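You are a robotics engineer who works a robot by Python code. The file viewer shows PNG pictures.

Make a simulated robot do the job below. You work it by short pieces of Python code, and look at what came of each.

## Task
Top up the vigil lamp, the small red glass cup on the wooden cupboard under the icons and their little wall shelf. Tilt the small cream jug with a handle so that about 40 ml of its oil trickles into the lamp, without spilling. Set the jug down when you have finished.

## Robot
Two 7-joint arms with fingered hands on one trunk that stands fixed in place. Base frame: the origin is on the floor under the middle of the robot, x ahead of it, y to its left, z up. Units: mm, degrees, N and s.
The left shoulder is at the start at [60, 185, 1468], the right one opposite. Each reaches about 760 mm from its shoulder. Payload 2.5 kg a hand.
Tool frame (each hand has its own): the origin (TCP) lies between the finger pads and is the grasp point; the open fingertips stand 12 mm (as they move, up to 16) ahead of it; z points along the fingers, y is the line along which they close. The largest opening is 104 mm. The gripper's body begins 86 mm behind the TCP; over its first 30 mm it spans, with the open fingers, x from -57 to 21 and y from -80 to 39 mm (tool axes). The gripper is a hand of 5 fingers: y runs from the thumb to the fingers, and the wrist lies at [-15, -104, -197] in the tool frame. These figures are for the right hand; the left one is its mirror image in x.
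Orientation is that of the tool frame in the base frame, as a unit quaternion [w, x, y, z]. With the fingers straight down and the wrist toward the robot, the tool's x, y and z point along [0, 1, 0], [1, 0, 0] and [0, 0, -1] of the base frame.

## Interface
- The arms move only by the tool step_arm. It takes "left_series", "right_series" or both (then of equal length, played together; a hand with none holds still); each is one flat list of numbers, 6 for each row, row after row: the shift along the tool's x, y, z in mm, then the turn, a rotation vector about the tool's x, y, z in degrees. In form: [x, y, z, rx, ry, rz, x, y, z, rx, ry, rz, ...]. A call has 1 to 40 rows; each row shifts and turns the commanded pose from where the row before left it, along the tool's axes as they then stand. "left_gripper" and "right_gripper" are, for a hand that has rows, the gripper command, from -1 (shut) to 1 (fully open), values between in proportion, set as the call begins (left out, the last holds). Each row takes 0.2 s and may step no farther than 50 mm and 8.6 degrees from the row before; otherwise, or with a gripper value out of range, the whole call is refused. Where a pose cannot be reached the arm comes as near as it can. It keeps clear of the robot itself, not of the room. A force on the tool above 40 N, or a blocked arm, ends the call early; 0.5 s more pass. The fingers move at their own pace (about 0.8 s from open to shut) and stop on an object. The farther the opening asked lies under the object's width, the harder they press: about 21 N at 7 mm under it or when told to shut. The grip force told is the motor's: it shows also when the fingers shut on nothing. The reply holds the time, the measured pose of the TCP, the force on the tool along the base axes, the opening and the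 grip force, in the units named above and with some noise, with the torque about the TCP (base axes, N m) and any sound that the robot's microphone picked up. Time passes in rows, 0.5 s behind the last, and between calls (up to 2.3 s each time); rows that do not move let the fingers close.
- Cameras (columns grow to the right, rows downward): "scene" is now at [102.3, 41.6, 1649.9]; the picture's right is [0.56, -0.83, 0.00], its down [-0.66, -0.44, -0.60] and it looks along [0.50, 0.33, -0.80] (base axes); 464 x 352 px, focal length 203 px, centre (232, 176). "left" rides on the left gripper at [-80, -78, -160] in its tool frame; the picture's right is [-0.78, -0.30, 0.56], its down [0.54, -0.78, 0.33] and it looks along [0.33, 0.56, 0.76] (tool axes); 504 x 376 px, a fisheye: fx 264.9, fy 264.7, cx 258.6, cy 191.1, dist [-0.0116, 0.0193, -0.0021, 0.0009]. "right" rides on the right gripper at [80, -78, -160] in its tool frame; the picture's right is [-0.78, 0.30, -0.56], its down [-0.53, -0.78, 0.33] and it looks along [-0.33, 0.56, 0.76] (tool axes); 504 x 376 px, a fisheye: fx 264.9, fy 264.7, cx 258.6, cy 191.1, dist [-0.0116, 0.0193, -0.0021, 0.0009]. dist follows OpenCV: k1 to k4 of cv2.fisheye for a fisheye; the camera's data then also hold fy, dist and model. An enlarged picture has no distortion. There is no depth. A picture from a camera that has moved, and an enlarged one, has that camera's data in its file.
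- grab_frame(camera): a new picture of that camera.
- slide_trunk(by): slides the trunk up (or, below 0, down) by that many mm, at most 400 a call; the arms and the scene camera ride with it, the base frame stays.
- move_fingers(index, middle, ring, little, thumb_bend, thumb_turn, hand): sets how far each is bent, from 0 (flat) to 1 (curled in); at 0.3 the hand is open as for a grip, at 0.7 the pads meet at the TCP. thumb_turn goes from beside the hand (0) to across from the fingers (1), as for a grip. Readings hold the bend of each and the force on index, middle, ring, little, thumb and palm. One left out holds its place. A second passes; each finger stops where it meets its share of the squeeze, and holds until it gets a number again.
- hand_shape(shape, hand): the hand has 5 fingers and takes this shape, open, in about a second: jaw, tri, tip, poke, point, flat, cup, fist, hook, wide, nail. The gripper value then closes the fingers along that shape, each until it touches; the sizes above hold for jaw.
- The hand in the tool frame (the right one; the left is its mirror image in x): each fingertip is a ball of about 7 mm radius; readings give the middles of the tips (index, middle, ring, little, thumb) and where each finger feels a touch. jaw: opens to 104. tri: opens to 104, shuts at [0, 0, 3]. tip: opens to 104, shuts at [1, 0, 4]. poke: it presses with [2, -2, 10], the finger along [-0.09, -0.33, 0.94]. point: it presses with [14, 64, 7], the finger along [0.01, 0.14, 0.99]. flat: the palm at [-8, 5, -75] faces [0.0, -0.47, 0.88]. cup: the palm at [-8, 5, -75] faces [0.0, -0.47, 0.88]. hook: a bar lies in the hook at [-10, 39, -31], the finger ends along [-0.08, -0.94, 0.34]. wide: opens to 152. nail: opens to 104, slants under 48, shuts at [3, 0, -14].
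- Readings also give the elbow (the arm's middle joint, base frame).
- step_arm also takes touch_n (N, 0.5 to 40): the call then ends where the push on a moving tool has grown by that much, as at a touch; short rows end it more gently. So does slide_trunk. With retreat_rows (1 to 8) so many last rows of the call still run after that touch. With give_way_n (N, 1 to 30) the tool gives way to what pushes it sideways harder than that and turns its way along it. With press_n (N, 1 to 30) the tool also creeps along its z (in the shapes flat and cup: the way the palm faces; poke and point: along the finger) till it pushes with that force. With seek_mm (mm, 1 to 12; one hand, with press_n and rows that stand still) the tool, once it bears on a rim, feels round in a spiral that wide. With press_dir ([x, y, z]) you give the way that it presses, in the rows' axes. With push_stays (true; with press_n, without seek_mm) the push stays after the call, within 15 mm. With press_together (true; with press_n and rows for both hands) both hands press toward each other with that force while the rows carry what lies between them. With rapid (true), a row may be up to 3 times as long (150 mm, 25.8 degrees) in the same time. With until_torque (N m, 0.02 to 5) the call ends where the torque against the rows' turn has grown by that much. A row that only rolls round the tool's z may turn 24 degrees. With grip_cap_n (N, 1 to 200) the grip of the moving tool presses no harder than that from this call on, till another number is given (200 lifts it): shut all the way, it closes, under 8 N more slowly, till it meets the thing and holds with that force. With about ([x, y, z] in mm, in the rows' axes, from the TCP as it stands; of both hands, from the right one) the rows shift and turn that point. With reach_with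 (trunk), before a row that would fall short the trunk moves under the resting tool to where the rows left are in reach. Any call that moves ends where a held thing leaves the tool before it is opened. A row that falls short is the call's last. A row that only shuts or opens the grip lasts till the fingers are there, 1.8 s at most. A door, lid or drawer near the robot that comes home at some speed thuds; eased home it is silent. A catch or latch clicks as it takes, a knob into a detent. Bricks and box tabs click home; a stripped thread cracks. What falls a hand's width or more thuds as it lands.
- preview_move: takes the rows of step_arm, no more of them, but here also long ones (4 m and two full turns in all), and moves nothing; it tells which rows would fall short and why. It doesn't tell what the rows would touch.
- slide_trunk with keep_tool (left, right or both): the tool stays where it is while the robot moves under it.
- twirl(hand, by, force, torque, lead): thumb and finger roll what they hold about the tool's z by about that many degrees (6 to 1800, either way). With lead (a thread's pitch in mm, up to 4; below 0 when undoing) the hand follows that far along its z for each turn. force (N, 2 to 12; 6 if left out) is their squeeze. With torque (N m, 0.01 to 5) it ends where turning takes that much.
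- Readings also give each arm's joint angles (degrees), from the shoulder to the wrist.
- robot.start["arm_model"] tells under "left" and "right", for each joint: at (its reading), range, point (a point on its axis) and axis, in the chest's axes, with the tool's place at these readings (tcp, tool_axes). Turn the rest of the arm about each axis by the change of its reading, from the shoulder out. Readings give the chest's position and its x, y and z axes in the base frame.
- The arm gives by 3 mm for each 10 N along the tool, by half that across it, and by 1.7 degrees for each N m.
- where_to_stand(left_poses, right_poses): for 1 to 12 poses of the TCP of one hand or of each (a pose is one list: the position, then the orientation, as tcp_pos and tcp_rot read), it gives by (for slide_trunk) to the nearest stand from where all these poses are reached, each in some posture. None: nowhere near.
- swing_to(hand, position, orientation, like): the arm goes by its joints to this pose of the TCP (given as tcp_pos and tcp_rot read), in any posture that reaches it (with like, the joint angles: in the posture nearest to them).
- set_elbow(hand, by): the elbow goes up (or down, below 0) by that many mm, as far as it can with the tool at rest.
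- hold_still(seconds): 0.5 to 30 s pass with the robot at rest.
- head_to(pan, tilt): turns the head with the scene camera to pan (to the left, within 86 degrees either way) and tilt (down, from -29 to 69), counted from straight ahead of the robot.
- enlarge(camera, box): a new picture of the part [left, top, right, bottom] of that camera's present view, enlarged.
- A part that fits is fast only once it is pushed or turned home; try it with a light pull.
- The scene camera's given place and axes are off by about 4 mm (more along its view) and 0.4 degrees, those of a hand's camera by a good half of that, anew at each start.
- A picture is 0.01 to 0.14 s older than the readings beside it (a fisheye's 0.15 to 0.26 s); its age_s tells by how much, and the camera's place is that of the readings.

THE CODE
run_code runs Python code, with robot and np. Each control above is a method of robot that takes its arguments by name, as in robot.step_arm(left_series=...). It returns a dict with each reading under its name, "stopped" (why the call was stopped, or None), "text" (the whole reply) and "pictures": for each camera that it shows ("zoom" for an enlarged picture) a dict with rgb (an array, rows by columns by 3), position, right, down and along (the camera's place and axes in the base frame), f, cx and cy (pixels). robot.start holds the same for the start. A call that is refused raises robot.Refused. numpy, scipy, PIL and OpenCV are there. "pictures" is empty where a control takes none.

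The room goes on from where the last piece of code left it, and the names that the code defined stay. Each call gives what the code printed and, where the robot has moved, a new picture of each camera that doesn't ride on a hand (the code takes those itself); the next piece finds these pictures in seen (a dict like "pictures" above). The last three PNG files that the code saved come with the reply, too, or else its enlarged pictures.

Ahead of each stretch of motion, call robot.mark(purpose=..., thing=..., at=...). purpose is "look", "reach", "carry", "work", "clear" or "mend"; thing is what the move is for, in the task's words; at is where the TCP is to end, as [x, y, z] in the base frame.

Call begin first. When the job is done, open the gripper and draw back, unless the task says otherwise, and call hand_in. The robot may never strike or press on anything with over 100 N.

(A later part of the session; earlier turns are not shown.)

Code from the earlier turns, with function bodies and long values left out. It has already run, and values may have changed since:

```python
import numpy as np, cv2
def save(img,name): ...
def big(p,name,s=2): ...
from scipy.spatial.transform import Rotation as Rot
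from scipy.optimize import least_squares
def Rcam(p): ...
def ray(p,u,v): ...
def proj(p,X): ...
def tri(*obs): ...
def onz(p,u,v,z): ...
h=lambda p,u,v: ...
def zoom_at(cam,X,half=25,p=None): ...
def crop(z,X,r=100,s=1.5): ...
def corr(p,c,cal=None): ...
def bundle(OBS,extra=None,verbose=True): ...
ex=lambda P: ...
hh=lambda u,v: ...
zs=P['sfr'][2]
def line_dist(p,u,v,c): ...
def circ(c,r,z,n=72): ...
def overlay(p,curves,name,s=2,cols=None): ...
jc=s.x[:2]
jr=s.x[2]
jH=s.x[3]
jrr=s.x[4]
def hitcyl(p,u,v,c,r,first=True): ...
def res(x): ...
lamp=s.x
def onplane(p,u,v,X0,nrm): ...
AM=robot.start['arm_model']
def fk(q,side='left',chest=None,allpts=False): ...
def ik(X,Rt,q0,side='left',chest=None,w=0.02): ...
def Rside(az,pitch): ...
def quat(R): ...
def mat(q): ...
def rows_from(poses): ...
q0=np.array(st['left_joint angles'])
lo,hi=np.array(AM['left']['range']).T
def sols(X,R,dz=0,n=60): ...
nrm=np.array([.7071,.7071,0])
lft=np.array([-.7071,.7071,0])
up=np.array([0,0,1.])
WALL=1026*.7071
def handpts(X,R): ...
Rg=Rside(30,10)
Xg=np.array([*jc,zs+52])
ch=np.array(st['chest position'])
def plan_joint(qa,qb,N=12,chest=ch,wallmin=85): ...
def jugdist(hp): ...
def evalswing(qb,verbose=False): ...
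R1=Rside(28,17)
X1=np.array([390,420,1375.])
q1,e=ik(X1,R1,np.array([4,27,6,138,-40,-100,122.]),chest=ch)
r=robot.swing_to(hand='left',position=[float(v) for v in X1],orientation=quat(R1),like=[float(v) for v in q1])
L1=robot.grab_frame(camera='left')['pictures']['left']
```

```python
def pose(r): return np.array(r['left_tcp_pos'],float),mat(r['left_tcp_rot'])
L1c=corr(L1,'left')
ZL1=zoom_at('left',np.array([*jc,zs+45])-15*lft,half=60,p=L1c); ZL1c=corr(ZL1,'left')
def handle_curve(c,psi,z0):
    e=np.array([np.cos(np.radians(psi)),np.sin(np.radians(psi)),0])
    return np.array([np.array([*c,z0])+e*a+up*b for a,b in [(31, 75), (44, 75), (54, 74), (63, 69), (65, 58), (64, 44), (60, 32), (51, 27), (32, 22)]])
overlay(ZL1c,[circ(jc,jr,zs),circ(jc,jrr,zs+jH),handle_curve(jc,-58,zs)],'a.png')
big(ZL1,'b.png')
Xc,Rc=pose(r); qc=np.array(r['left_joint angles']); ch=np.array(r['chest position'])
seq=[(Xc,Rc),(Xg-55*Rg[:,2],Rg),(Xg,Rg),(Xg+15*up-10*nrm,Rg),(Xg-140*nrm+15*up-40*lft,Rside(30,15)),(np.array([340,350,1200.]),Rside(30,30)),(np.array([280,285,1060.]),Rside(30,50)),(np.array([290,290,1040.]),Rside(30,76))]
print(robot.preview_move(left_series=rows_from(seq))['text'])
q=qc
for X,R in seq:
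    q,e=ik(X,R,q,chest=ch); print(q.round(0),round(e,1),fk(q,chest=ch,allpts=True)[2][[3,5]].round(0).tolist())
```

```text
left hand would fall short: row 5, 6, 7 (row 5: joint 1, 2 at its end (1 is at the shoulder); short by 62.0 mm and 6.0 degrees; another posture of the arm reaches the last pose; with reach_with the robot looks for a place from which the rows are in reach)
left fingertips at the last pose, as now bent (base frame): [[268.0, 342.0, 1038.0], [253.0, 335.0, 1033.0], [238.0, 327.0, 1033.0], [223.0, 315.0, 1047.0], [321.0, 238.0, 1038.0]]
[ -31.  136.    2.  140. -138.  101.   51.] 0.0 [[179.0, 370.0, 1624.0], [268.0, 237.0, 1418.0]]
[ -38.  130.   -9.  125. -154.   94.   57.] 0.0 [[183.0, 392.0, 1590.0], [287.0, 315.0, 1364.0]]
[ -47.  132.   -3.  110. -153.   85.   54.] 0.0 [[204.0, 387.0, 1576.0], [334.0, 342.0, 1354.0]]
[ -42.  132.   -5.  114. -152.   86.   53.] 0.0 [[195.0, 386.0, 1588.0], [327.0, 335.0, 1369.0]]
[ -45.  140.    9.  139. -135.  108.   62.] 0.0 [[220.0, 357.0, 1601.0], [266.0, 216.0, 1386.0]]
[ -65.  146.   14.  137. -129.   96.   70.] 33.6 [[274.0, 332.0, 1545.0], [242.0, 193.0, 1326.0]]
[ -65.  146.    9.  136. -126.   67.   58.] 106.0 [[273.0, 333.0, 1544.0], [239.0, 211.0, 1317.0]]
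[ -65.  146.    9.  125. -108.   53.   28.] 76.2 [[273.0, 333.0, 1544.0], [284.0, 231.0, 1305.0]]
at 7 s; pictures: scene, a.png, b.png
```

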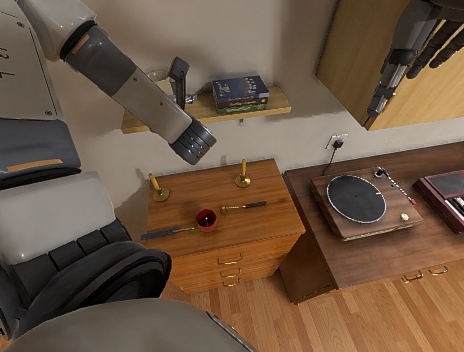

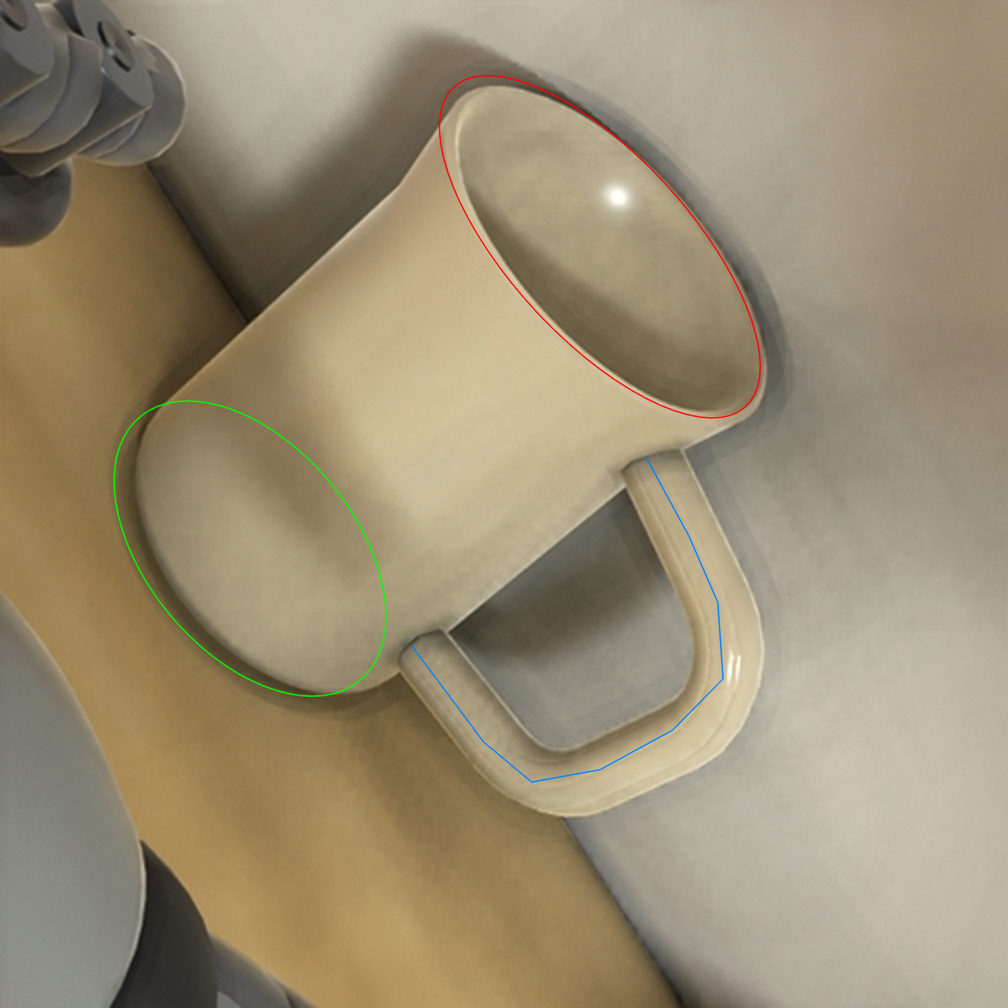

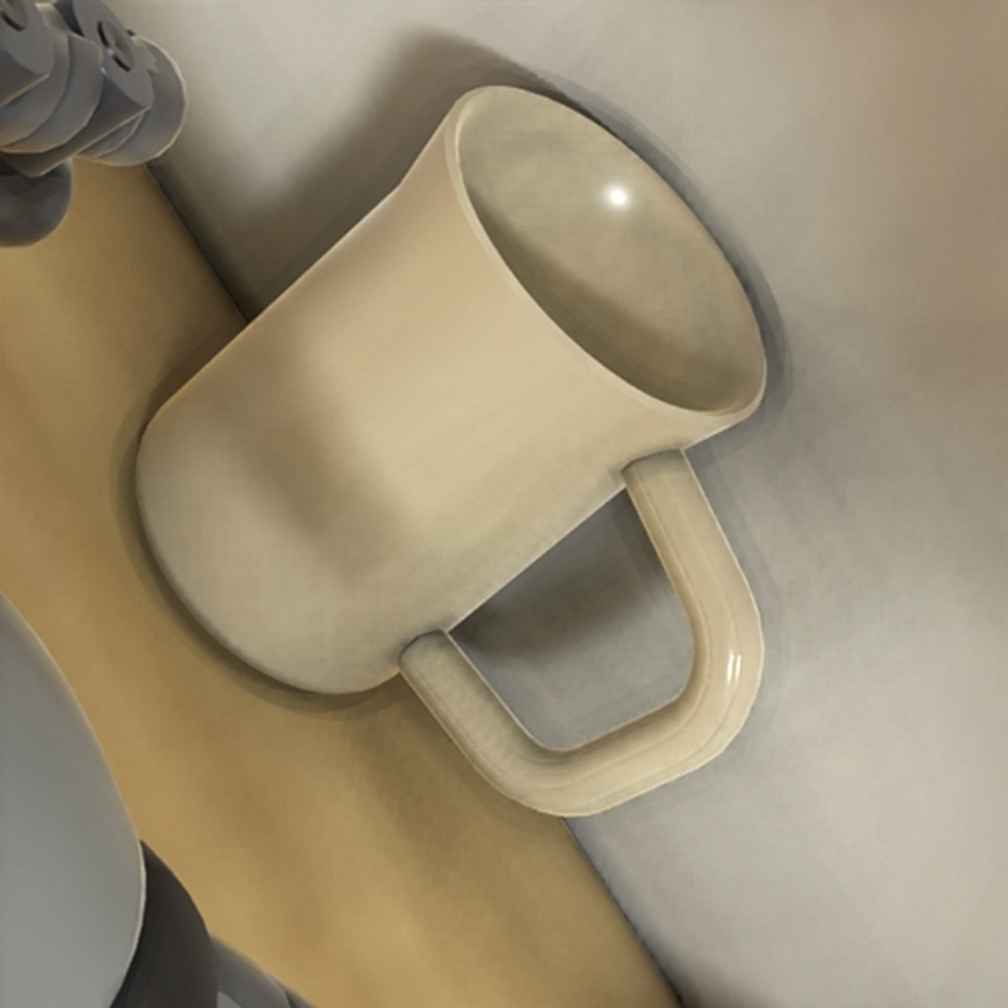

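```python
import time
def dirv(a): return np.array([np.cos(np.radians(a)),np.sin(np.radians(a)),0])
def rotv(ax,deg): return Rot.from_rotvec(np.array(ax)*np.radians(deg)).as_matrix()
# fast FK / damped IK
mA=np.array(AM['left']['axis']); mA/=np.linalg.norm(mA,axis=1)[:,None]; mP=np.array(AM['left']['point']); mAt=np.array(AM['left']['at'])
mT=np.array(AM['left']['tcp']); mR=np.array(AM['left']['tool_axes']).T
Ks=[np.array([[0,-a[2],a[1]],[a[2],0,-a[0]],[-a[1],a[0],0]]) for a in mA]; K2=[k@k for k in Ks]
def fkj(q):
    R=np.eye(3); t=np.zeros(3); P_=[];A_=[]
    for i in range(7):
        P_.append(R@mP[i]+t); A_.append(R@mA[i]); th=np.radians(q[i]-mAt[i])
        Ri=np.eye(3)+np.sin(th)*Ks[i]+(1-np.cos(th))*K2[i]; t=t+R@(mP[i]-Ri@mP[i]); R=R@Ri
    X=R@mT+t; P_=np.array(P_);A_=np.array(A_)
    return X,R@mR,P_,np.vstack([np.cross(A_,X-P_).T,A_.T*230])*np.pi/180
def logR(R):
    v=np.array([R[2,1]-R[1,2],R[0,2]-R[2,0],R[1,0]-R[0,1]])/2; s=np.linalg.norm(v); c=(np.trace(R)-1)/2
    return v if s<1e-9 else v/s*np.arctan2(s,c)
def ikf(X,R,q,it=12):
    q=q.copy()
    for _ in range(it):
        x,Rr,P_,J=fkj(q); e=np.r_[X-x,logR(R@Rr.T)*230]
        if np.linalg.norm(e)<.3: break
        m=np.minimum(q-lo,hi-q); W=np.ones(7)
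        for k in range(2):
            dq=(W[:,None]*J.T)@np.linalg.solve((J*W)@J.T+0.05*np.eye(6),e)
            toward=np.sign(dq)==np.sign(q-(lo+hi)/2); W=np.where(toward,np.clip(m/15,0.001,1)**2,1)
        dq*=min(1,12/np.abs(dq).max()); q=np.clip(q+dq,lo+.5,hi-.5)
    return q,np.linalg.norm(e),P_
def interp(A,B,n):
    rv=logR(A[1].T@B[1]); return [(A[0]+(B[0]-A[0])*s,A[1]@Rot.from_rotvec(rv*s).as_matrix()) for s in np.linspace(0,1,n+1)[1:]]
def pour_pose(a,delta,th,lip,beta=10,hg=52,rl=31.5,H=86):
    Rt=rotv(dirv(a+90),th); return lip-Rt@(rl*dirv(a)+(H-hg)*up),Rt@Rside(a-delta,beta)
def selfd(X,R,P_):
    pts=[(P_[5],45),(P_[3],50),((P_[3]+P_[5])/2,45),(X+R@[-80,-78,-160],35),(X+R@[15,-60,-130],50),(X,60)]
    d=[]
    for p,rad in pts:
        b=np.maximum(0,np.abs(p-[0,0,-200])-[110,125,260]); d.append(np.linalg.norm(b)-rad); d.append(np.linalg.norm(p-[45,15,190])-115-rad)
    return min(d)
qg=qc
for T in interp(seq[0],seq[1],4)+interp(seq[1],seq[2],2)+interp(seq[2],seq[3],1)+interp(seq[3],seq[4],4): qg,e,_=ikf(T[0]-ch,T[1],qg)
print(qg.round(0),e)
t0=time.time(); results=[]
for a in range(-120,151,15):
  for delta in (0,30,60,90):
    lip=np.array([lamp[0],lamp[1],lamp[2]+25])-14*dirv(a)
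    for dz in range(-550,-149,50):
        A=(seq[4][0]-ch,seq[4][1]); off=ch+[0,0,dz]
        Ps=[pour_pose(a,delta,th,lip+up*(20 if th<40 else 0)) for th in (30,45,55,67)]; Ps=[(X-off,R) for X,R in Ps]
        path=interp(A,Ps[0],8)+Ps[1:]; q=qg; ok=True; mm=99; sd=999
        for i,(X,R) in enumerate(path):
            q,e,P_=ikf(X,R,q)
            if i>=7:
                if e>1: ok=False;break
                mm=min(mm,np.minimum(q-lo,hi-q).min()); sd=min(sd,selfd(X,R,P_))
        if ok: results.append((a,delta,dz,round(mm),round(sd),q.round(0)))
print(time.time()-t0,len(results))
for x in results:
    if x[3]>=4 and x[4]>0: print(x)
```

```text
[ -45.  137.   10.  139. -136.  110.   60.] 0.06803072216740522
16.968006134033203 76
(-75, 0, -550, 21, 203, array([  40.,  115.,    8.,  100.,  -63.,   94., -148.]))
(-75, 0, -500, 18, 195, array([  63.,  104.,  -12.,  110.,  -72.,   97., -143.]))
(-60, 0, -550, 18, 189, array([  44.,  129.,   -1.,  107.,  -59.,   86., -136.]))
(-60, 0, -500, 16, 181, array([  54.,  126.,  -14.,  118.,  -64.,   81., -132.]))
(-60, 0, -450, 12, 180, array([  63.,  127.,  -28.,  127.,  -70.,   75., -130.]))
(-60, 30, -550, 8, 222, array([  13.,  126.,   15.,   79.,  -46.,  107., -151.]))
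(-60, 30, -500, 4, 231, array([  19.,  114.,   14.,   91.,  -55.,  106., -144.]))
(-45, 0, -550, 9, 167, array([  44.,  138.,   -1.,  113.,  -59.,   85., -120.]))
(-45, 0, -500, 6, 164, array([  50.,  136.,  -10.,  124.,  -64.,   80., -116.]))
(-45, 30, -550, 10, 217, array([  22.,  127.,    9.,   87.,  -47.,  105., -134.]))
(-45, 30, -500, 10, 216, array([  31.,  116.,    6.,   98.,  -56.,  105., -127.]))
(-45, 30, -450, 8, 216, array([  50.,  104.,  -11.,  108.,  -65.,  107., -121.]))
(-30, 0, -550, 5, 139, array([  40.,  142.,    5.,  116.,  -60.,   91., -102.]))
(-30, 30, -550, 13, 202, array([  29.,  133.,    2.,   94.,  -45.,  102., -120.]))
(-30, 30, -500, 15, 201, array([  37.,  127.,   -5.,  105.,  -51.,   98., -114.]))
(-30, 30, -450, 11, 201, array([  49.,  119.,  -16.,  115.,  -59.,   96., -110.]))
(-30, 30, -400, 8, 201, array([  63.,  115.,  -34.,  123.,  -66.,   93., -107.]))
(-15, 30, -550, 9, 187, array([  33.,  138.,    1.,  100.,  -43.,  100., -103.]))
(-15, 30, -500, 6, 186, array([  39.,  135.,   -7.,  111.,  -47.,   93., -100.]))
(-15, 60, -450, 7, 186, array([  65.,  105.,  -32.,  102.,  -49.,  108., -102.]))
(0, 30, -550, 7, 142, array([ 33., 140.,   5., 104., -44., 102., -84.]))
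(0, 60, -550, 10, 173, array([ 37., 125.,  -5.,  93., -32., 105., -93.]))
(0, 60, -500, 13, 172, array([ 50., 119., -17., 104., -39., 101., -90.]))
(0, 60, -450, 9, 172, array([ 66., 116., -35., 112., -45.,  98., -90.]))
(0, 60, -400, 6, 172, array([ 84., 115., -57., 118., -53.,  95., -90.]))
(0, 90, -500, 7, 172, array([ 83., 103., -53.,  93., -30., 108., -95.]))
(15, 30, -550, 5, 81, array([ 29., 136.,  16., 107., -46., 108., -60.]))
(15, 60, -550, 12, 162, array([ 44., 130.,  -9., 102., -32.,  98., -77.]))
(15, 60, -500, 5, 162, array([ 53., 129., -21., 113., -35.,  91., -78.]))
(15, 90, -550, 16, 162, array([ 73., 111., -36.,  99., -26.,  99., -80.]))
(15, 90, -500, 19, 162, array([ 82., 116., -53., 106., -28.,  94., -87.]))
(30, 60, -550, 7, 129, array([ 48., 127.,  -2., 110., -37.,  97., -53.]))
(30, 90, -550, 15, 156, array([ 73., 124., -37., 111., -25.,  85., -72.]))
(30, 90, -500, 9, 155, array([ 81., 127., -51., 119., -28.,  80., -78.]))
(45, 90, -550, 5, 155, array([ 76., 131., -34., 122., -29.,  74., -56.]))
(90, 60, -500, 4, 17, array([ -8., 118.,  63., 129., -59., 107.,  46.]))
at 7 s; pictures: none, as the robot has not moved
```

```python
def ikc(X,R,q,it=25,gain=0.5):
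    # IK with null-space centring
    q,e,P_=ikf(X,R,q,20)
    if e>1: return q,e,P_
    for _ in range(it):
        x,Rr,P_,J=fkj(q); n=np.linalg.svd(J)[2][-1]
        g=-(1/(q-lo+1)**2-1/(hi-q+1)**2); s=g@n
        cost=lambda q:(1/(q-lo+1)+1/(hi-q+1)).sum()
        q2,e2,P2=ikf(X,R,np.clip(q-np.sign(s)*n*4,lo+.5,hi-.5),5)
        if e2<1 and cost(q2)<cost(q): q,e,P_=q2,e2,P2
        else: break
    return q,e,P_
t0=time.time(); res2=[]
seeds=[np.array(s,float) for s in ([60,120,-30,120,-65,85,-120],[120,110,-100,120,-90,70,-120],[60,45,-120,110,-126,94,29],[100,70,-110,110,-100,80,-60],[0,40,0,110,-130,40,-130])]
for a,delta in [(-75,0),(-60,0),(-45,0),(-30,0),(0,0),(30,0),(-45,30),(-30,30),(-15,30),(0,60),(15,60),(15,90),(30,90)]:
    lip=np.array([lamp[0],lamp[1],lamp[2]+25])-14*dirv(a)
    for dz in (-450,-400,-350,-300,-200,-100,0):
        off=ch+[0,0,dz]; best=None
        for sq in seeds:
            q=sq; ms=[];qs=[]
            for th in (67,50,30):
                X,R=pour_pose(a,delta,th,lip+up*(15 if th<40 else 0)); q,e,P_=ikc(X-off,R,q,10)
                if e>1 or selfd(X-off,R,P_)<0: ms=None;break
                ms.append(np.minimum(q-lo,hi-q).min()); qs.append(q.round(0))
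            if ms and qs[0][4]+qs[0][6]<-40 and min(ms)>=5 and (best is None or min(ms)>best[0]): best=(min(ms),qs)
        if best: print(a,delta,dz,round(best[0]),best[1][2],best[1][0])
print(time.time()-t0)
```

```text
-75 0 -450 21 [ 119.  120.  -82.  110.  -57.   78. -151.] [  75.  113.  -35.  119.  -71.   83. -146.]
-75 0 -400 16 [ 126.  126.  -95.  113.  -62.   75. -156.] [  85.  117.  -54.  126.  -76.   76. -147.]
-75 0 -350 13 [ -26.   43.   70.  114.  -77.   89. -156.] [ -37.   61.   78.  131.  -94.   94. -147.]
-75 0 -300 8 [ -24.   36.   65.  113.  -83.   89. -164.] [ -38.   53.   69.  134. -102.   88. -152.]
-75 0 -200 12 [  -3.  113.  -67.  105. -125.  -48.  -96.] [  46.  121.  -80.  132. -121.   18. -122.]
-75 0 -100 17 [   1.   91.  -70.   88. -133.  -45.  -98.] [  88.  110. -130.  122. -147.   21. -114.]
-75 0 0 21 [  21.   69.  -99.   60. -129.  -54.  -99.] [ -45.   56.    7.  104. -141.   21. -142.]
-60 0 -450 17 [ 116.  130.  -75.  125.  -65.   72. -134.] [  71.  118.  -30.  127.  -75.   84. -127.]
-60 0 -400 9 [ 117.  137.  -86.  128.  -68.   65. -141.] [ 107.  113.  -64.  135.  -87.   92. -125.]
-60 0 0 12 [ -13.   71.  -60.   76. -116.  -43. -114.] [ -40.   25.   21.  111. -152.   40. -152.]
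-45 0 -450 6 [ 129.  134.  -74.  138.  -79.   80. -112.] [  78.  108.  -26.  134.  -83.  103. -104.]
30 0 0 8 [  52.   22. -137.   97. -141.  107.   72.] [  62.   44. -120.  110. -128.   94.   28.]
-45 30 -450 23 [ 102.  122.  -71.  112.  -50.   80. -140.] [  40.  121.  -15.  108.  -54.   92. -131.]
-45 30 -400 20 [ 108.  127.  -84.  116.  -54.   76. -145.] [  50.  118.  -29.  115.  -61.   87. -129.]
-45 30 -350 17 [ 109.  130.  -95.  117.  -57.   70. -152.] [  89.  108.  -64.  121.  -76.   94. -123.]
-45 30 -300 14 [ 115.  133. -107.  116.  -62.   67. -158.] [  85.  112.  -73.  125.  -80.   83. -125.]
-45 30 -200 6 [ -33.   29.   56.  109.  -87.   84. -166.] [ -41.   57.   50.  125. -106.   90. -130.]
-45 30 0 23 [  24.   73. -103.   68. -133.  -47.  -85.] [  48.   85. -103.  101. -117.   21. -107.]
-30 30 -450 17 [ 113.  130.  -71.  126.  -61.   80. -119.] [  46.  123.  -17.  115.  -56.   92. -112.]
-30 30 -400 10 [ 117.  137.  -83.  130.  -66.   75. -125.] [  56.  121.  -31.  123.  -63.   87. -110.]
-30 30 -350 7 [ -37.   35.   81.  132.  -81.   89. -127.] [ -53.   71.   89.  129.  -82.  108. -102.]
-30 30 -300 10 [ -37.   27.   74.  131.  -87.   86. -136.] [ -47.   65.   75.  133.  -91.  103. -105.]
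-30 30 -200 11 [ -39.   17.   59.  122.  -95.   75. -155.] [ -44.   52.   52.  133. -111.   92. -113.]
-30 30 -100 19 [  53.   99. -126.  106. -112.  -32. -104.] [  52.  103.  -94.  125. -121.   36.  -88.]
-30 30 0 18 [ -22.   73.  -51.   82. -121.  -35.  -99.] [  53.   86. -112.  108. -144.   24.  -66.]
-15 30 -100 12 [ -50.   10.   40.  118. -102.   42. -158.] [ -43.   40.   31.  132. -136.   81. -101.]
-15 30 0 19 [ -37.   68.  -36.   94.  -92.  -34. -127.] [ -43.   56.    5.  114. -145.   52.  -84.]
0 60 -450 14 [ 117.  133.  -75.  130.  -56.   80. -106.] [ 57. 122. -33. 112. -41.  92. -95.]
0 60 -400 6 [ 123.  141.  -87.  133.  -63.   78. -113.] [ 92. 113. -62. 118. -55.  98. -87.]
0 60 -350 10 [ -40.   31.   80.  134.  -75.   88. -116.] [-50.  64.  83. 123. -68. 105. -85.]
0 60 -300 12 [ -39.   23.   72.  132.  -82.   86. -126.] [-46.  57.  71. 125. -76. 102. -90.]
0 60 -200 19 [ -40.   13.   58.  122.  -91.   78. -145.] [ -44.   47.   52.  123.  -92.   91. -102.]
0 60 -100 8 [ -40.   14.   44.  105.  -90.   65. -164.] [ -40.   42.   35.  112. -104.   79. -113.]
15 60 -200 7 [  52.  120. -121.  135.  -91.  -25. -111.] [ 49. 121. -85. 133. -73.  32. -90.]
15 60 -100 22 [  -4.   91.  -82.  116.  -82.  -49. -113.] [ 26. 104. -84. 122. -86.  11. -83.]
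15 60 0 41 [  -6.   71.  -79.   91.  -90.  -47. -107.] [  36.   85. -104.  103.  -91.    2.  -81.]
15 90 -450 14 [ 108.  133.  -84.  123.  -38.   72. -123.] [ 92. 118. -70. 111. -33.  90. -92.]
15 90 -400 14 [ -35.   39.   76.  124.  -59.   90. -114.] [-42.  58.  77. 114. -50. 101. -83.]
15 90 -350 16 [ -36.   32.   70.  123.  -64.   89. -123.] [-42.  52.  69. 115. -57.  99. -90.]
15 90 -300 19 [ -38.   27.   63.  120.  -68.   87. -133.] [-42.  47.  61. 114. -63.  96. -98.]
15 90 -200 20 [ -36.   21.   51.  107.  -76.   84. -152.] [ -41.   42.   45.  106.  -73.   89. -114.]
15 90 0 13 [  18.   60. -105.   54. -132.  -66.  -60.] [  44.   65. -129.   63. -151.  -56.  -15.]
30 90 -450 7 [-33.  39.  89. 137. -63.  87. -89.] [-37.  57.  88. 124. -52.  99. -58.]
30 90 -400 5 [ -35.   29.   82.  139.  -68.   85. -101.] [-39.  49.  81. 127. -57.  96. -67.]
30 90 -350 7 [ -36.   20.   74.  137.  -74.   84. -112.] [-41.  41.  74. 129. -64.  93. -76.]
30 90 -300 11 [ -37.   13.   66.  133.  -79.   82. -123.] [-43.  35.  66. 127. -70.  90. -85.]
30 90 -200 24 [   3.  106.  -84.  120. -112.  -51.  -80.] [ -17.  119.  -60.  118. -133.  -45.  -22.]
30 90 -100 11 [  -2.   84.  -80.   99. -114.  -52.  -81.] [  22.   93.  -93.  102. -153.  -35.  -12.]
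30 90 0 25 [   4.   63.  -88.   69. -119.  -57.  -73.] [  30.   71. -112.   77. -139.  -44.  -23.]
6.331087827682495
at 7 s; pictures: none, as the robot has not moved
```

```python
def job(a,delta,via=(315,425),ret=True):
    haz=a-delta
    lip=np.array([lamp[0],lamp[1],lamp[2]+25])-14*dirv(a)
    out=[(Xc,Rc),(Xg-55*Rg[:,2],Rg),(Xg,Rg),(Xg+12*up-10*nrm,Rg),
      (Xg-80*nrm+15*up,Rside(18,10)),(np.array([345,440,1350.]),Rside(-8,10)),(np.array([*via,1310.]),Rside((haz-8)/2-5,10))]
    Xa,Ra=pour_pose(a,delta,10,lip+up*190-15*dirv(a)); out.append((Xa,Ra))
    out.append(pour_pose(a,delta,25,lip+up*80-8*dirv(a)))
    out.append(pour_pose(a,delta,38,lip+up*15))
    out+= [pour_pose(a,delta,th,lip) for th in (48,58,68)]
    if ret: out+=out[-2:1:-1]+[(Xg-80*Rg[:,2],Rg)]
    return out
for a,delta in [(-75,0),(-60,0),(-45,0),(-45,30),(-30,30),(-15,30),(-15,45),(0,45),(0,60),(15,60),(30,90)]:
    sq=job(a,delta); tx=robot.preview_move(left_series=rows_from(sq))['text'].split('\n')[0]
    q=qc; es=[]
    for A,B in zip(sq[:12],sq[1:13]):
        for X,R in interp(A,B,5): q,e,P_=ikf(X-ch,R,q)
        es.append(round(e))
    print(a,delta,tx[:210],'| mine',es,q.round(0))
```

```text
-75 0 left hand would fall short: row 5, 6, 7, 8, 9, 10, 11, 12, 13, 14, 15, 16, 17, 18, 19, 20 (row 5: joint 2, 5 at its end (1 is at the shoulder); short by 58.0 mm and 26.0 degrees; another posture of the arm reac | mine [0, 0, 0, 0, 100, 246, 375, 237, 0, 0, 0, 0] [ -46.   63.    1.  104. -158.   18. -118.]
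-60 0 left hand would fall short: row 5, 6, 7, 8, 9, 10, 11, 12, 13, 14, 15, 16, 17, 18, 19, 20 (row 5: joint 2, 5 at its end (1 is at the shoulder); short by 58.0 mm and 26.0 degrees; another posture of the arm reac | mine [0, 0, 0, 0, 100, 218, 307, 251, 0, 0, 0, 0] [ -45.   40.   12.  112. -162.   35. -127.]
-45 0 left hand would fall short: row 5, 6, 7, 8, 9, 10, 11, 12, 13, 14, 15, 16, 17, 18, 19, 20 (row 5: joint 2, 5 at its end (1 is at the shoulder); short by 58.0 mm and 26.0 degrees; another posture of the arm reac | mine [0, 0, 0, 0, 100, 189, 278, 225, 0, 0, 0, 4] [ -24.  -12.   41.  117. -164.   54. -172.]
-45 30 left hand would fall short: row 5, 6, 7, 8, 9, 10, 11, 12, 13, 14, 15, 16, 17, 18, 19, 20 (row 5: joint 2, 5 at its end (1 is at the shoulder); short by 58.0 mm and 26.0 degrees; another posture of the arm reac | mine [0, 0, 0, 0, 100, 246, 367, 117, 0, 0, 2, 0] [  84.   83. -143.  102. -120.   19. -100.]
-30 30 left hand would fall short: row 5, 6, 7, 8, 9, 10, 11, 12, 13, 14, 15, 16, 17, 18, 19, 20 (row 5: joint 2, 5 at its end (1 is at the shoulder); short by 58.0 mm and 26.0 degrees; another posture of the arm reac | mine [0, 0, 0, 0, 100, 218, 321, 182, 0, 0, 0, 0] [ -39.   74.   -7.  108. -133.   38.  -92.]
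-15 30 left hand would fall short: row 5, 6, 7, 8, 9, 10, 11, 12, 13, 14, 15, 16, 17, 18, 19, 20 (row 5: joint 2, 5 at its end (1 is at the shoulder); short by 58.0 mm and 26.0 degrees; another posture of the arm reac | mine [0, 0, 0, 0, 100, 189, 246, 211, 0, 0, 0, 0] [ -42.   67.   -3.  114. -145.   47.  -72.]
-15 45 left hand would fall short: row 5, 6, 7, 8, 9, 10, 11, 12, 13, 14, 15, 16, 17, 18, 19, 20 (row 5: joint 2, 5 at its end (1 is at the shoulder); short by 58.0 mm and 26.0 degrees; another posture of the arm reac | mine [0, 0, 0, 0, 100, 218, 334, 186, 0, 0, 1, 0] [  59.   85. -118.  102. -101.   19.  -94.]
0 45 left hand would fall short: row 5, 6, 7, 8, 9, 10, 11, 12, 13, 14, 15, 16, 17, 18, 19, 20 (row 5: joint 2, 5 at its end (1 is at the shoulder); short by 58.0 mm and 26.0 degrees; another posture of the arm reac | mine [0, 0, 0, 0, 100, 189, 286, 218, 0, 0, 0, 0] [ -38.   80.  -17.  109. -127.   28.  -64.]
0 60 left hand would fall short: row 5, 6, 7, 8, 9, 10, 11, 12, 13, 14, 15, 16, 17, 18, 19, 20 (row 5: joint 2, 5 at its end (1 is at the shoulder); short by 58.0 mm and 26.0 degrees; another posture of the arm reac | mine [0, 0, 0, 0, 100, 218, 303, 203, 0, 0, 0, 16] [  73.   78. -146.   92. -164.  -14.  -14.]
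15 60 left hand would fall short: row 5, 6, 7, 8, 9, 10, 11, 12, 13, 14, 15, 16, 17, 18, 19, 20 (row 5: joint 2, 5 at its end (1 is at the shoulder); short by 58.0 mm and 26.0 degrees; another posture of the arm reac | mine [0, 0, 0, 0, 100, 189, 286, 234, 0, 0, 0, 0] [ 15.  85. -81. 103. -87.   5. -87.]
30 90 left hand would fall short: row 5, 6, 7, 8, 9, 10, 11, 12, 13, 14, 15, 16, 17, 18, 19, 20 (row 5: joint 2, 5 at its end (1 is at the shoulder); short by 58.0 mm and 26.0 degrees; another posture of the arm reac | mine [0, 0, 0, 0, 100, 218, 340, 301, 0, 0, 0, 0] [  -1.   72.  -69.   77. -164.  -39.   -7.]
at 7 s; pictures: scene
```

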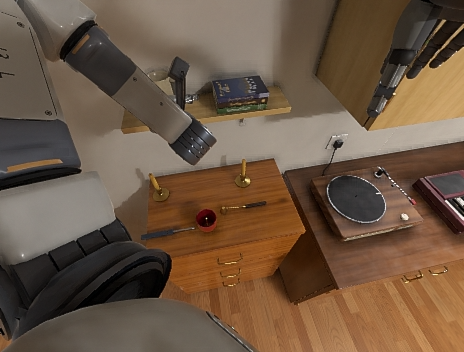

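```python
beta=10; hg=52
axis_t=Rside(0,beta).T@up   # jug axis in tool frame
HP=np.array([[-6,45,10],[30,45,8],[50,30,-15],[0,-45,9],[-80,-78,-160],[58,0,-86],[58,-80,-100],[-24,60,-60],[58,60,-60]])
SF=849*.7071
def sdbox(p,lo_,hi_):
    d=np.maximum(lo_-p,p-hi_); return np.linalg.norm(np.maximum(d,0),axis=-1)+np.minimum(d.max(axis=-1),0)
def room_clear(X,R,P_):
    ax=R@axis_t
    pts=np.vstack([X+HP@R.T,X-ax*(hg-29),X+ax*5,P_[5],P_[3],X+R@[0,-64,0]]); rad=np.r_[[3]*4,30,[3]*4,36,36,55,60,10]
    w=np.c_[pts@nrm,pts@lft,pts[:,2]]
    d1=WALL-w[:,0]-rad
    d2=sdbox(w,np.array([SF,-325,zs-22]),np.array([WALL+50,182,zs]))-rad
    d3=sdbox(w,np.array([SF+5,-250,zs]),np.array([WALL,-95,zs+55]))-rad
    d4=sdbox(w,np.array([615,160,900]),np.array([645,190,1050]))-rad
    return np.r_[d1,d2,d3,d4]
def plan_carry(qa,Pend,qend,N=10,dz=0,tiltmax=None,init=None,nf=40):
    c=ch+[0,0,dz]
    tiltmax=np.linspace(0,28,N) if tiltmax is None else tiltmax
    clr=np.minimum(np.linspace(8,70,N),28)
    init=np.linspace(qa,qend,N+1)[1:] if init is None else init
    def r(x):
        Q=np.vstack([qa,x.reshape(-1,7)]); out=[(np.diff(Q,axis=0)*0.15).ravel(),(np.diff(Q,2,axis=0)*0.3).ravel()]
        Xs=[];Rs=[]
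        for i,q in enumerate(Q):
            X,R,P_,J=fkj(q); Xs.append(X);Rs.append(R)
            if i==0: continue
            t=np.degrees(np.arccos(np.clip((R@axis_t)[2],-1,1)))
            out.append([0 if i==N else 3*max(0,t-tiltmax[i-1]),0 if i==N else .15*t,max(0,20-selfd(X,R,P_))])
            out.append(np.maximum(0,clr[i-1]-room_clear(X+c,R,P_+c)))
            out.append(2*np.maximum(0,10-np.minimum(q-lo,hi-q)))
        Xs=np.array(Xs); out+=[(np.diff(Xs,axis=0)*0.12).ravel(),(np.diff(Xs,2,axis=0)*0.25).ravel(),np.diff(np.array(Rs),axis=0).ravel()*15]
        out+=[(Xs[-1]+c-Pend[0])*3,logR(Rs[-1]@Pend[1].T)*600]
        return np.concatenate([np.ravel(o) for o in out])
    s=least_squares(r,init.ravel(),max_nfev=nf); return np.vstack([qa,s.x.reshape(-1,7)]),s.cost
def show(Q,dz=0):
    for q in Q:
        X,R,P_,J=fkj(q); c=ch+[0,0,dz]; ax=R@axis_t
        print(q.round(0),(X+c).round(0),'az',round(np.degrees(np.arctan2(-R[0,1],R[1,1]))),'tilt',round(np.degrees(np.arccos(min(1,ax[2])))),'@',round(np.degrees(np.arctan2(ax[1],ax[0]))),'elb',(P_[3]+c).round(0),'clr',round(room_clear(X+c,R,P_+c).min()))
ql=qc
Xl=Xg+15*up-15*nrm
for T in interp(seq[0],seq[1],4)+interp(seq[1],seq[2],2)+interp(seq[2],(Xl,Rg),2): ql,e,_=ikf(T[0]-ch,T[1],ql)
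plans={}
t0=time.time()
for a,delta,qe in [(-30,30,[-22,73,-51,82,-121,-35,-99]),(15,60,[-6,71,-79,91,-90,-47,-107]),(-60,0,[-13,71,-60,76,-116,-43,-114])]:
    lip=np.array([lamp[0],lamp[1],lamp[2]+25])-14*dirv(a)
    Pe=pour_pose(a,delta,32,lip+up*25)
    Q,cst=plan_carry(ql,Pe,np.array(qe,float),nf=25); plans[a,delta]=Q; print(a,delta,cst,time.time()-t0); show(Q)
```

```text
-30 30 4698.771221575821 5.3187901973724365
[ -41.  131.   -5.  115. -153.   88.   52.] [ 442.  520. 1350.] az 30 tilt 0 @ -93 elb [ 192.  389. 1587.] clr 8
[ -49.  122.   -8.  110. -154.   90.   60.] [ 366.  584. 1288.] az 42 tilt 2 @ 129 elb [ 178.  416. 1543.] clr -41
[ -57.  115.   -9.  103. -154.   87.   62.] [ 308.  627. 1239.] az 49 tilt 3 @ 44 elb [ 164.  431. 1512.] clr 10
[ -57.  109.   -3.  102. -155.   87.   57.] [ 301.  630. 1221.] az 52 tilt 7 @ 75 elb [ 143.  441. 1497.] clr 26
[ -57.   94.   13.  103. -161.   83.   34.] [ 329.  610. 1200.] az 48 tilt 17 @ 70 elb [  92.  454. 1464.] clr 22
[ -49.   50.   35.   94. -159.   11.  -46.] [ 373.  558. 1180.] az -8 tilt 18 @ 44 elb [ -52.  400. 1348.] clr 22
[ -38.   54.   15.   81. -148.  -12.  -70.] [ 403.  502. 1140.] az -26 tilt 11 @ 1 elb [ -19.  407. 1334.] clr 35
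[ -29.   67.  -11.   76. -138.  -22.  -76.] [ 407.  450. 1098.] az -39 tilt 17 @ -23 elb [  26.  432. 1363.] clr 41
[ -22.   73.  -30.   78. -130.  -27.  -83.] [ 378.  405. 1066.] az -48 tilt 22 @ -28 elb [  43.  440. 1379.] clr 60
[ -22.   75.  -41.   82. -123.  -32.  -92.] [ 327.  367. 1037.] az -53 tilt 25 @ -29 elb [  43.  443. 1386.] clr 79
[ -25.   77.  -49.   88. -117.  -32. -103.] [ 265.  336. 1009.] az -56 tilt 32 @ -30 elb [  41.  445. 1393.] clr 123
15 60 1011.7108491217649 8.982556819915771
[ -41.  131.   -5.  115. -153.   88.   52.] [ 442.  520. 1350.] az 30 tilt 0 @ -93 elb [ 192.  389. 1587.] clr 8
[ -16.  132.  -15.  126. -155.   80.   40.] [ 444.  493. 1422.] az 21 tilt 1 @ 16 elb [ 127.  388. 1633.] clr 27
[  12.  130.  -26.  131. -156.   62.   22.] [ 444.  462. 1468.] az 7 tilt 5 @ 37 elb [  44.  398. 1633.] clr 46
[  38.  125.  -44.  130. -155.   35.    0.] [ 443.  429. 1470.] az -13 tilt 8 @ 19 elb [ -17.  414. 1588.] clr 62
[  51.  121.  -63.  121. -149.    3.  -26.] [ 435.  396. 1426.] az -38 tilt 10 @ -14 elb [ -30.  426. 1551.] clr 62
[  49.  112.  -78.  110. -139.  -24.  -54.] [ 419.  364. 1354.] az -57 tilt 8 @ -60 elb [-1.000e+00  4.420e+02  1.525e+03] clr 27
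[  38.  101.  -85.  102. -128.  -42.  -78.] [ 398.  337. 1268.] az -65 tilt 7 @ -94 elb [  42.  454. 1493.] clr 26
[  23.   92.  -83.   98. -120.  -48.  -95.] [ 373.  318. 1189.] az -66 tilt 10 @ -90 elb [  66.  455. 1458.] clr 45
[   8.   85.  -77.   96. -112.  -48. -104.] [ 342.  305. 1121.] az -62 tilt 12 @ -51 elb [  70.  452. 1426.] clr 118
[  -7.   79.  -69.   96. -102.  -45. -107.] [ 303.  297. 1062.] az -54 tilt 19 @ -9 elb [  59.  447. 1398.] clr 157
[ -19.   73.  -61.   95.  -92.  -40. -108.] [ 259.  291. 1009.] az -41 tilt 32 @ 15 elb [  37.  437. 1372.] clr 175
-60 0 3762.39013486996 13.093308448791504
[ -41.  131.   -5.  115. -153.   88.   52.] [ 442.  520. 1350.] az 30 tilt 0 @ -93 elb [ 192.  389. 1587.] clr 8
[ -43.  135.  -15.  115. -149.   86.   63.] [ 393.  561. 1335.] az 37 tilt 1 @ -93 elb [ 200.  380. 1591.] clr -6
[ -60.  123.   -8.  107. -155.   82.   67.] [ 354.  588. 1229.] az 40 tilt 6 @ 69 elb [ 197.  412. 1522.] clr -9
[ -59.  102.    9.  103. -161.   82.   42.] [ 346.  600. 1204.] az 44 tilt 15 @ 66 elb [ 121.  448. 1481.] clr 16
[ -51.   47.   41.   98. -162.   17.  -44.] [ 354.  577. 1196.] az -2 tilt 18 @ 48 elb [ -66.  391. 1346.] clr 24
[ -45.   42.   34.   92. -154.   -0.  -70.] [ 363.  542. 1174.] az -14 tilt 10 @ 7 elb [ -64.  374. 1318.] clr 38
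[ -44.   49.   21.   85. -142.  -16.  -80.] [ 373.  502. 1142.] az -25 tilt 9 @ -20 elb [ -45.  395. 1331.] clr 53
[ -41.   60.    2.   79. -132.  -30.  -88.] [ 371.  461. 1109.] az -35 tilt 12 @ -43 elb [ -14.  418. 1351.] clr 27
[ -35.   67.  -17.   77. -124.  -37.  -96.] [ 353.  423. 1075.] az -44 tilt 17 @ -49 elb [  11.  431. 1365.] clr 28
[ -29.   71.  -34.   79. -119.  -40. -106.] [ 323.  389. 1041.] az -52 tilt 24 @ -54 elb [  27.  437. 1373.] clr 54
[ -22.   74.  -49.   82. -115.  -39. -117.] [ 286.  357. 1009.] az -60 tilt 32 @ -60 elb [  38.  440. 1378.] clr 89
at 7 s; pictures: none, as the robot has not moved
```

```python
base=plans[15,60]
def Qposes(Q): return [(fkj(q)[0]+ch,fkj(q)[1]) for q in Q]
for a,delta in [(-45,0),(-60,0),(-30,30),(-15,30),(0,45),(15,60)]:
    lip=np.array([lamp[0],lamp[1],lamp[2]+25])-14*dirv(a)
    Pe=pour_pose(a,delta,32,lip+up*25)
    Q,cst=plan_carry(ql,Pe,base[-1],init=base[1:],nf=20); plans[a,delta]=Q; print('=====',a,delta,round(cst))
    pp=[pour_pose(a,delta,th,lip) for th in (45,56,68)]
    q=Q[-1]; 
    for X,R in pp: q,e,P_=ikf(X-ch,R,q); print('  pour',q.round(0),round(e))
    go=[(Xc,Rc),(Xg-55*Rg[:,2],Rg),(Xg,Rg)]+Qposes(Q)+pp
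    sq=go+go[-2:1:-1]+[(Xg-80*Rg[:,2],Rg)]
    print(len(go)-1,len(sq)-1,robot.preview_move(left_series=rows_from(sq))['text'].split('\n')[0][:260])
show(plans[-30,30])
```

```text
===== -45 0 867
  pour [ -14.   77.  -63.  100.  -61.  -44. -167.] 0
  pour [  62.   75. -146.  108.  -41.  -56. -172.] 9
  pour [  61.   72. -146.  107.  -37.  -58. -172.] 57
16 31 left hand would fall short: row 5, 6, 7, 8, 9, 10, 11, 12, 13, 14, 15, 16, 17, 18, 19, 20, 21, 22, 23, 24, 25, 26, 27, 28 (row 5: the arm would meet the robot's body; short by 38.0 mm and 9.0 degrees; another posture of the arm reaches the last pose; with reac
===== -60 0 853
  pour [  -7.   79.  -66.   91.  -87.  -32. -148.] 0
  pour [  64.   80. -143.  101.  -57.  -39. -172.] 3
  pour [  67.   79. -146.   99.  -58.  -37. -172.] 47
16 31 left hand would fall short: row 5, 6, 7, 8, 9, 10, 11, 12, 13, 14, 15, 16, 17, 18, 19, 20, 21, 22, 23, 24, 25, 26, 27, 28 (row 5: the arm would meet the robot's body; short by 41.0 mm and 10.0 degrees; another posture of the arm reaches the last pose; with rea
===== -30 30 850
  pour [  -6.   82.  -67.   95.  -91.  -18. -125.] 0
  pour [  63.   85. -134.  102.  -38.  -12. -172.] 5
  pour [  76.   80. -146.   98.  -33.   -7. -172.] 45
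16 31 left hand would fall short: row 5, 6, 7, 8, 9, 10, 11, 12, 13, 14, 15, 16, 17, 18, 19, 20, 21, 22, 23, 24, 25, 26, 27, 28 (row 5: the arm would meet the robot's body; short by 40.0 mm and 10.0 degrees; another posture of the arm reaches the last pose; with rea
===== -15 30 847
  pour [  -8.   81.  -68.  104.  -54.  -30. -152.] 0
  pour [  68.   83. -143.  111.  -23.  -29. -172.] 1
  pour [  72.   78. -146.  109.  -16.  -28. -172.] 44
16 31 left hand would fall short: row 5, 6, 7, 8, 9, 10, 11, 12, 13, 14, 15, 16, 17, 18, 19, 20, 21, 22, 23, 24, 25, 26, 27, 28 (row 5: the arm would meet the robot's body; short by 36.0 mm and 9.0 degrees; another posture of the arm reaches the last pose; with reac
===== 0 45 857
  pour [ -10.   80.  -67.  102.  -65.  -26. -132.] 0
  pour [   3.   85.  -73.  107.  -24.  -16. -167.] 0
  pour [  75.   81. -146.  106.   -6.  -13. -172.] 24
16 31 left hand would fall short: row 5, 6, 7, 8, 9, 10, 11, 12, 13, 14, 15, 16, 17, 18, 19, 20, 21, 22, 23, 24, 25, 26, 27, 28 (row 5: the arm would meet the robot's body; short by 40.0 mm and 10.0 degrees; another posture of the arm reaches the last pose; with rea
===== 15 60 937
  pour [ -15.   76.  -61.   98.  -85.  -25. -106.] 0
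  pour [ -12.   81.  -60.  102.  -75.  -11. -108.] 0
  pour [  4.  85. -69. 103. -86.   6. -88.] 0
16 31 left hand would fall short: row 5, 6, 7, 8, 9, 10, 11, 12, 13, 14, 15, 16, 17, 18, 19, 20, 21, 22, 23, 24, 25, 26, 27, 28 (row 5: the arm would meet the robot's body; short by 44.0 mm and 12.0 degrees; another posture of the arm reaches the last pose; with rea
[ -41.  131.   -5.  115. -153.   88.   52.] [ 442.  520. 1350.] az 30 tilt 0 @ -93 elb [ 192.  389. 1587.] clr 8
[ -17.  128.  -12.  124. -155.   83.   37.] [ 442.  500. 1418.] az 23 tilt 1 @ 52 elb [ 125.  400. 1617.] clr 23
[  12.  124.  -24.  130. -156.   69.   18.] [ 442.  476. 1461.] az 11 tilt 4 @ 43 elb [  48.  414. 1610.] clr 39
[  40.  122.  -44.  130. -155.   44.   -1.] [ 441.  449. 1467.] az -7 tilt 7 @ 23 elb [ -12.  422. 1576.] clr 51
[  54.  122.  -64.  124. -148.   14.  -22.] [ 430.  421. 1434.] az -28 tilt 10 @ 9 elb [ -40.  422. 1550.] clr 75
[  51.  120.  -77.  118. -134.  -13.  -43.] [ 407.  393. 1371.] az -43 tilt 12 @ 20 elb [ -31.  428. 1545.] clr 34
[  39.  114.  -85.  113. -121.  -32.  -61.] [ 377.  368. 1295.] az -52 tilt 15 @ 30 elb [   5.  440. 1538.] clr 27
[  24.  105.  -86.  108. -114.  -43.  -78.] [ 350.  354. 1222.] az -55 tilt 15 @ 12 elb [  40.  451. 1514.] clr 28
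[  11.   97.  -82.  102. -110.  -46.  -91.] [ 322.  345. 1150.] az -56 tilt 17 @ -10 elb [  60.  455. 1478.] clr 93
[   0.   88.  -77.   95. -109.  -43. -100.] [ 294.  339. 1079.] az -56 tilt 24 @ -23 elb [  65.  454. 1439.] clr 112
[  -7.   79.  -70.   88. -110.  -36. -106.] [ 264.  336. 1009.] az -56 tilt 32 @ -30 elb [  58.  447. 1398.] clr 123
at 7 s; pictures: scene
```

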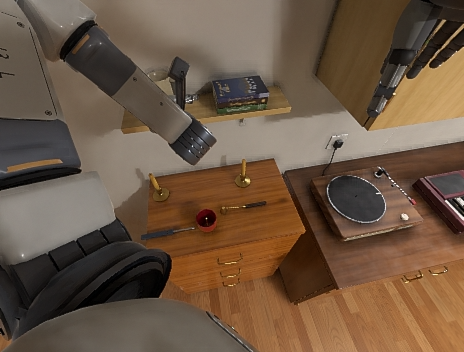

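```python
import re
def pv(sq):
    tx=robot.preview_move(left_series=rows_from(sq))['text'].split('\n')[0]
    m=re.search(r'fall short: row ([\d, ]+) \((.*)',tx)
    if not m: return None,tx
    return [int(v) for v in m.group(1).split(',')],m.group(2).split('; another')[0][:110]
pre=[(Xc,Rc),(Xg-55*Rg[:,2],Rg),(Xg,Rg),(Xl,Rg)]
t0=time.time()
for x,y in [(440,500),(400,540),(370,590),(440,440),(390,480)]:
  for z in (1360,1420,1480,1540):
    X=np.array([x,y,z],float)
    sq=pre+[(X,Rside(az,10)) for az in range(25,-76,-10)]
    bad,why=pv(sq)
    print(x,y,z,[25-10*(b-4) for b in bad] if bad else None,why)
print(time.time()-t0)
```

```text
440 500 1360 [5, -5, -15, -25, -35, -45, -55, -65, -75] row 6: joint 2, 5 at its end (1 is at the shoulder); short by 2.0 mm and 11.0 degrees; the last pose is in rea
440 500 1420 [5, -5, -15, -25, -35, -45, -55, -65, -75] row 6: joint 2, 5 at its end (1 is at the shoulder); short by 0.0 mm and 10.0 degrees
440 500 1480 [25, 15, 5, -5, -15, -25, -35, -45, -55, -65, -75] row 4: the arm would meet the robot's body; short by 32.0 mm and 1.0 degrees
440 500 1540 [25, 15, 5, -5, -15, -25, -35, -45, -55, -65, -75] row 4: the arm would meet the robot's body; short by 92.0 mm and 2.0 degrees; the last pose is in reach with t
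400 540 1360 [15, 5, -5, -15, -25, -35, -45, -55, -65, -75] row 5: joint 2, 5 at its end (1 is at the shoulder); short by 2.0 mm and 7.0 degrees; no clear posture reaches
400 540 1420 [25, 15, 5, -5, -15, -25, -35, -45, -55, -65, -75] row 4: the arm would meet the robot's body; short by 11.0 mm and 1.0 degrees; no clear posture reaches the las
400 540 1480 [25, 15, 5, -5, -15, -25, -35, -45, -55, -65, -75] row 4: the arm would meet the robot's body; short by 56.0 mm and 2.0 degrees; no clear posture reaches the las
400 540 1540 [25, 15, 5, -5, -15, -25, -35, -45, -55, -65, -75] row 4: the arm would meet the robot's body; short by 110.0 mm and 2.0 degrees; no clear posture reaches the la
370 590 1360 [25, 15, 5, -5, -15, -25, -35, -45, -55, -65, -75] row 4: joint 2, 5 at its end (1 is at the shoulder); short by 11.0 mm and 2.0 degrees; no clear posture reache
370 590 1420 [25, 15, 5, -5, -15, -25, -35, -45, -55, -65, -75] row 4: joint 2, 5 at its end (1 is at the shoulder); short by 17.0 mm and 1.0 degrees; no clear posture reache
370 590 1480 [25, 15, 5, -5, -15, -25, -35, -45, -55, -65, -75] row 4: the arm would meet the robot's body; short by 82.0 mm and 2.0 degrees; no clear posture reaches the las
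370 590 1540 [25, 15, 5, -5, -15, -25, -35, -45, -55, -65, -75] row 4: the arm would meet the robot's body; short by 134.0 mm and 3.0 degrees; no clear posture reaches the la
440 440 1360 [5, -5, -15, -25, -35, -45, -55, -65, -75] row 6: joint 2, 5 at its end (1 is at the shoulder); short by 2.0 mm and 6.0 degrees
440 440 1420 [5, -5, -15, -25, -35, -45, -55, -65, -75] row 6: joint 2, 5 at its end (1 is at the shoulder); short by 1.0 mm and 4.0 degrees
440 440 1480 [25, -45, -55, -65, -75] row 4: the arm would meet the robot's body; short by 6.0 mm and 0.0 degrees
440 440 1540 [25, -5] row 4: the arm would meet the robot's body; short by 79.0 mm and 2.0 degrees
390 480 1360 [15, 5, -5, -15, -25, -35, -45, -55, -65, -75] row 5: joint 2, 5 at its end (1 is at the shoulder); short by 1.0 mm and 3.0 degrees
390 480 1420 [15, 5, -5, -15, -25, -35, -45, -55, -65, -75] row 5: the arm would meet the robot's body; short by 1.0 mm and 8.0 degrees
390 480 1480 [25, 15, 5, -5, -15, -25, -35, -45, -55, -65, -75] row 4: the arm would meet the robot's body; short by 61.0 mm and 2.0 degrees
390 480 1540 [25, 15, 5, -5, -15, -25, -35, -45, -55, -65, -75] row 4: the arm would meet the robot's body; short by 111.0 mm and 3.0 degrees
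10.607380390167236
at 7 s; pictures: scene
```

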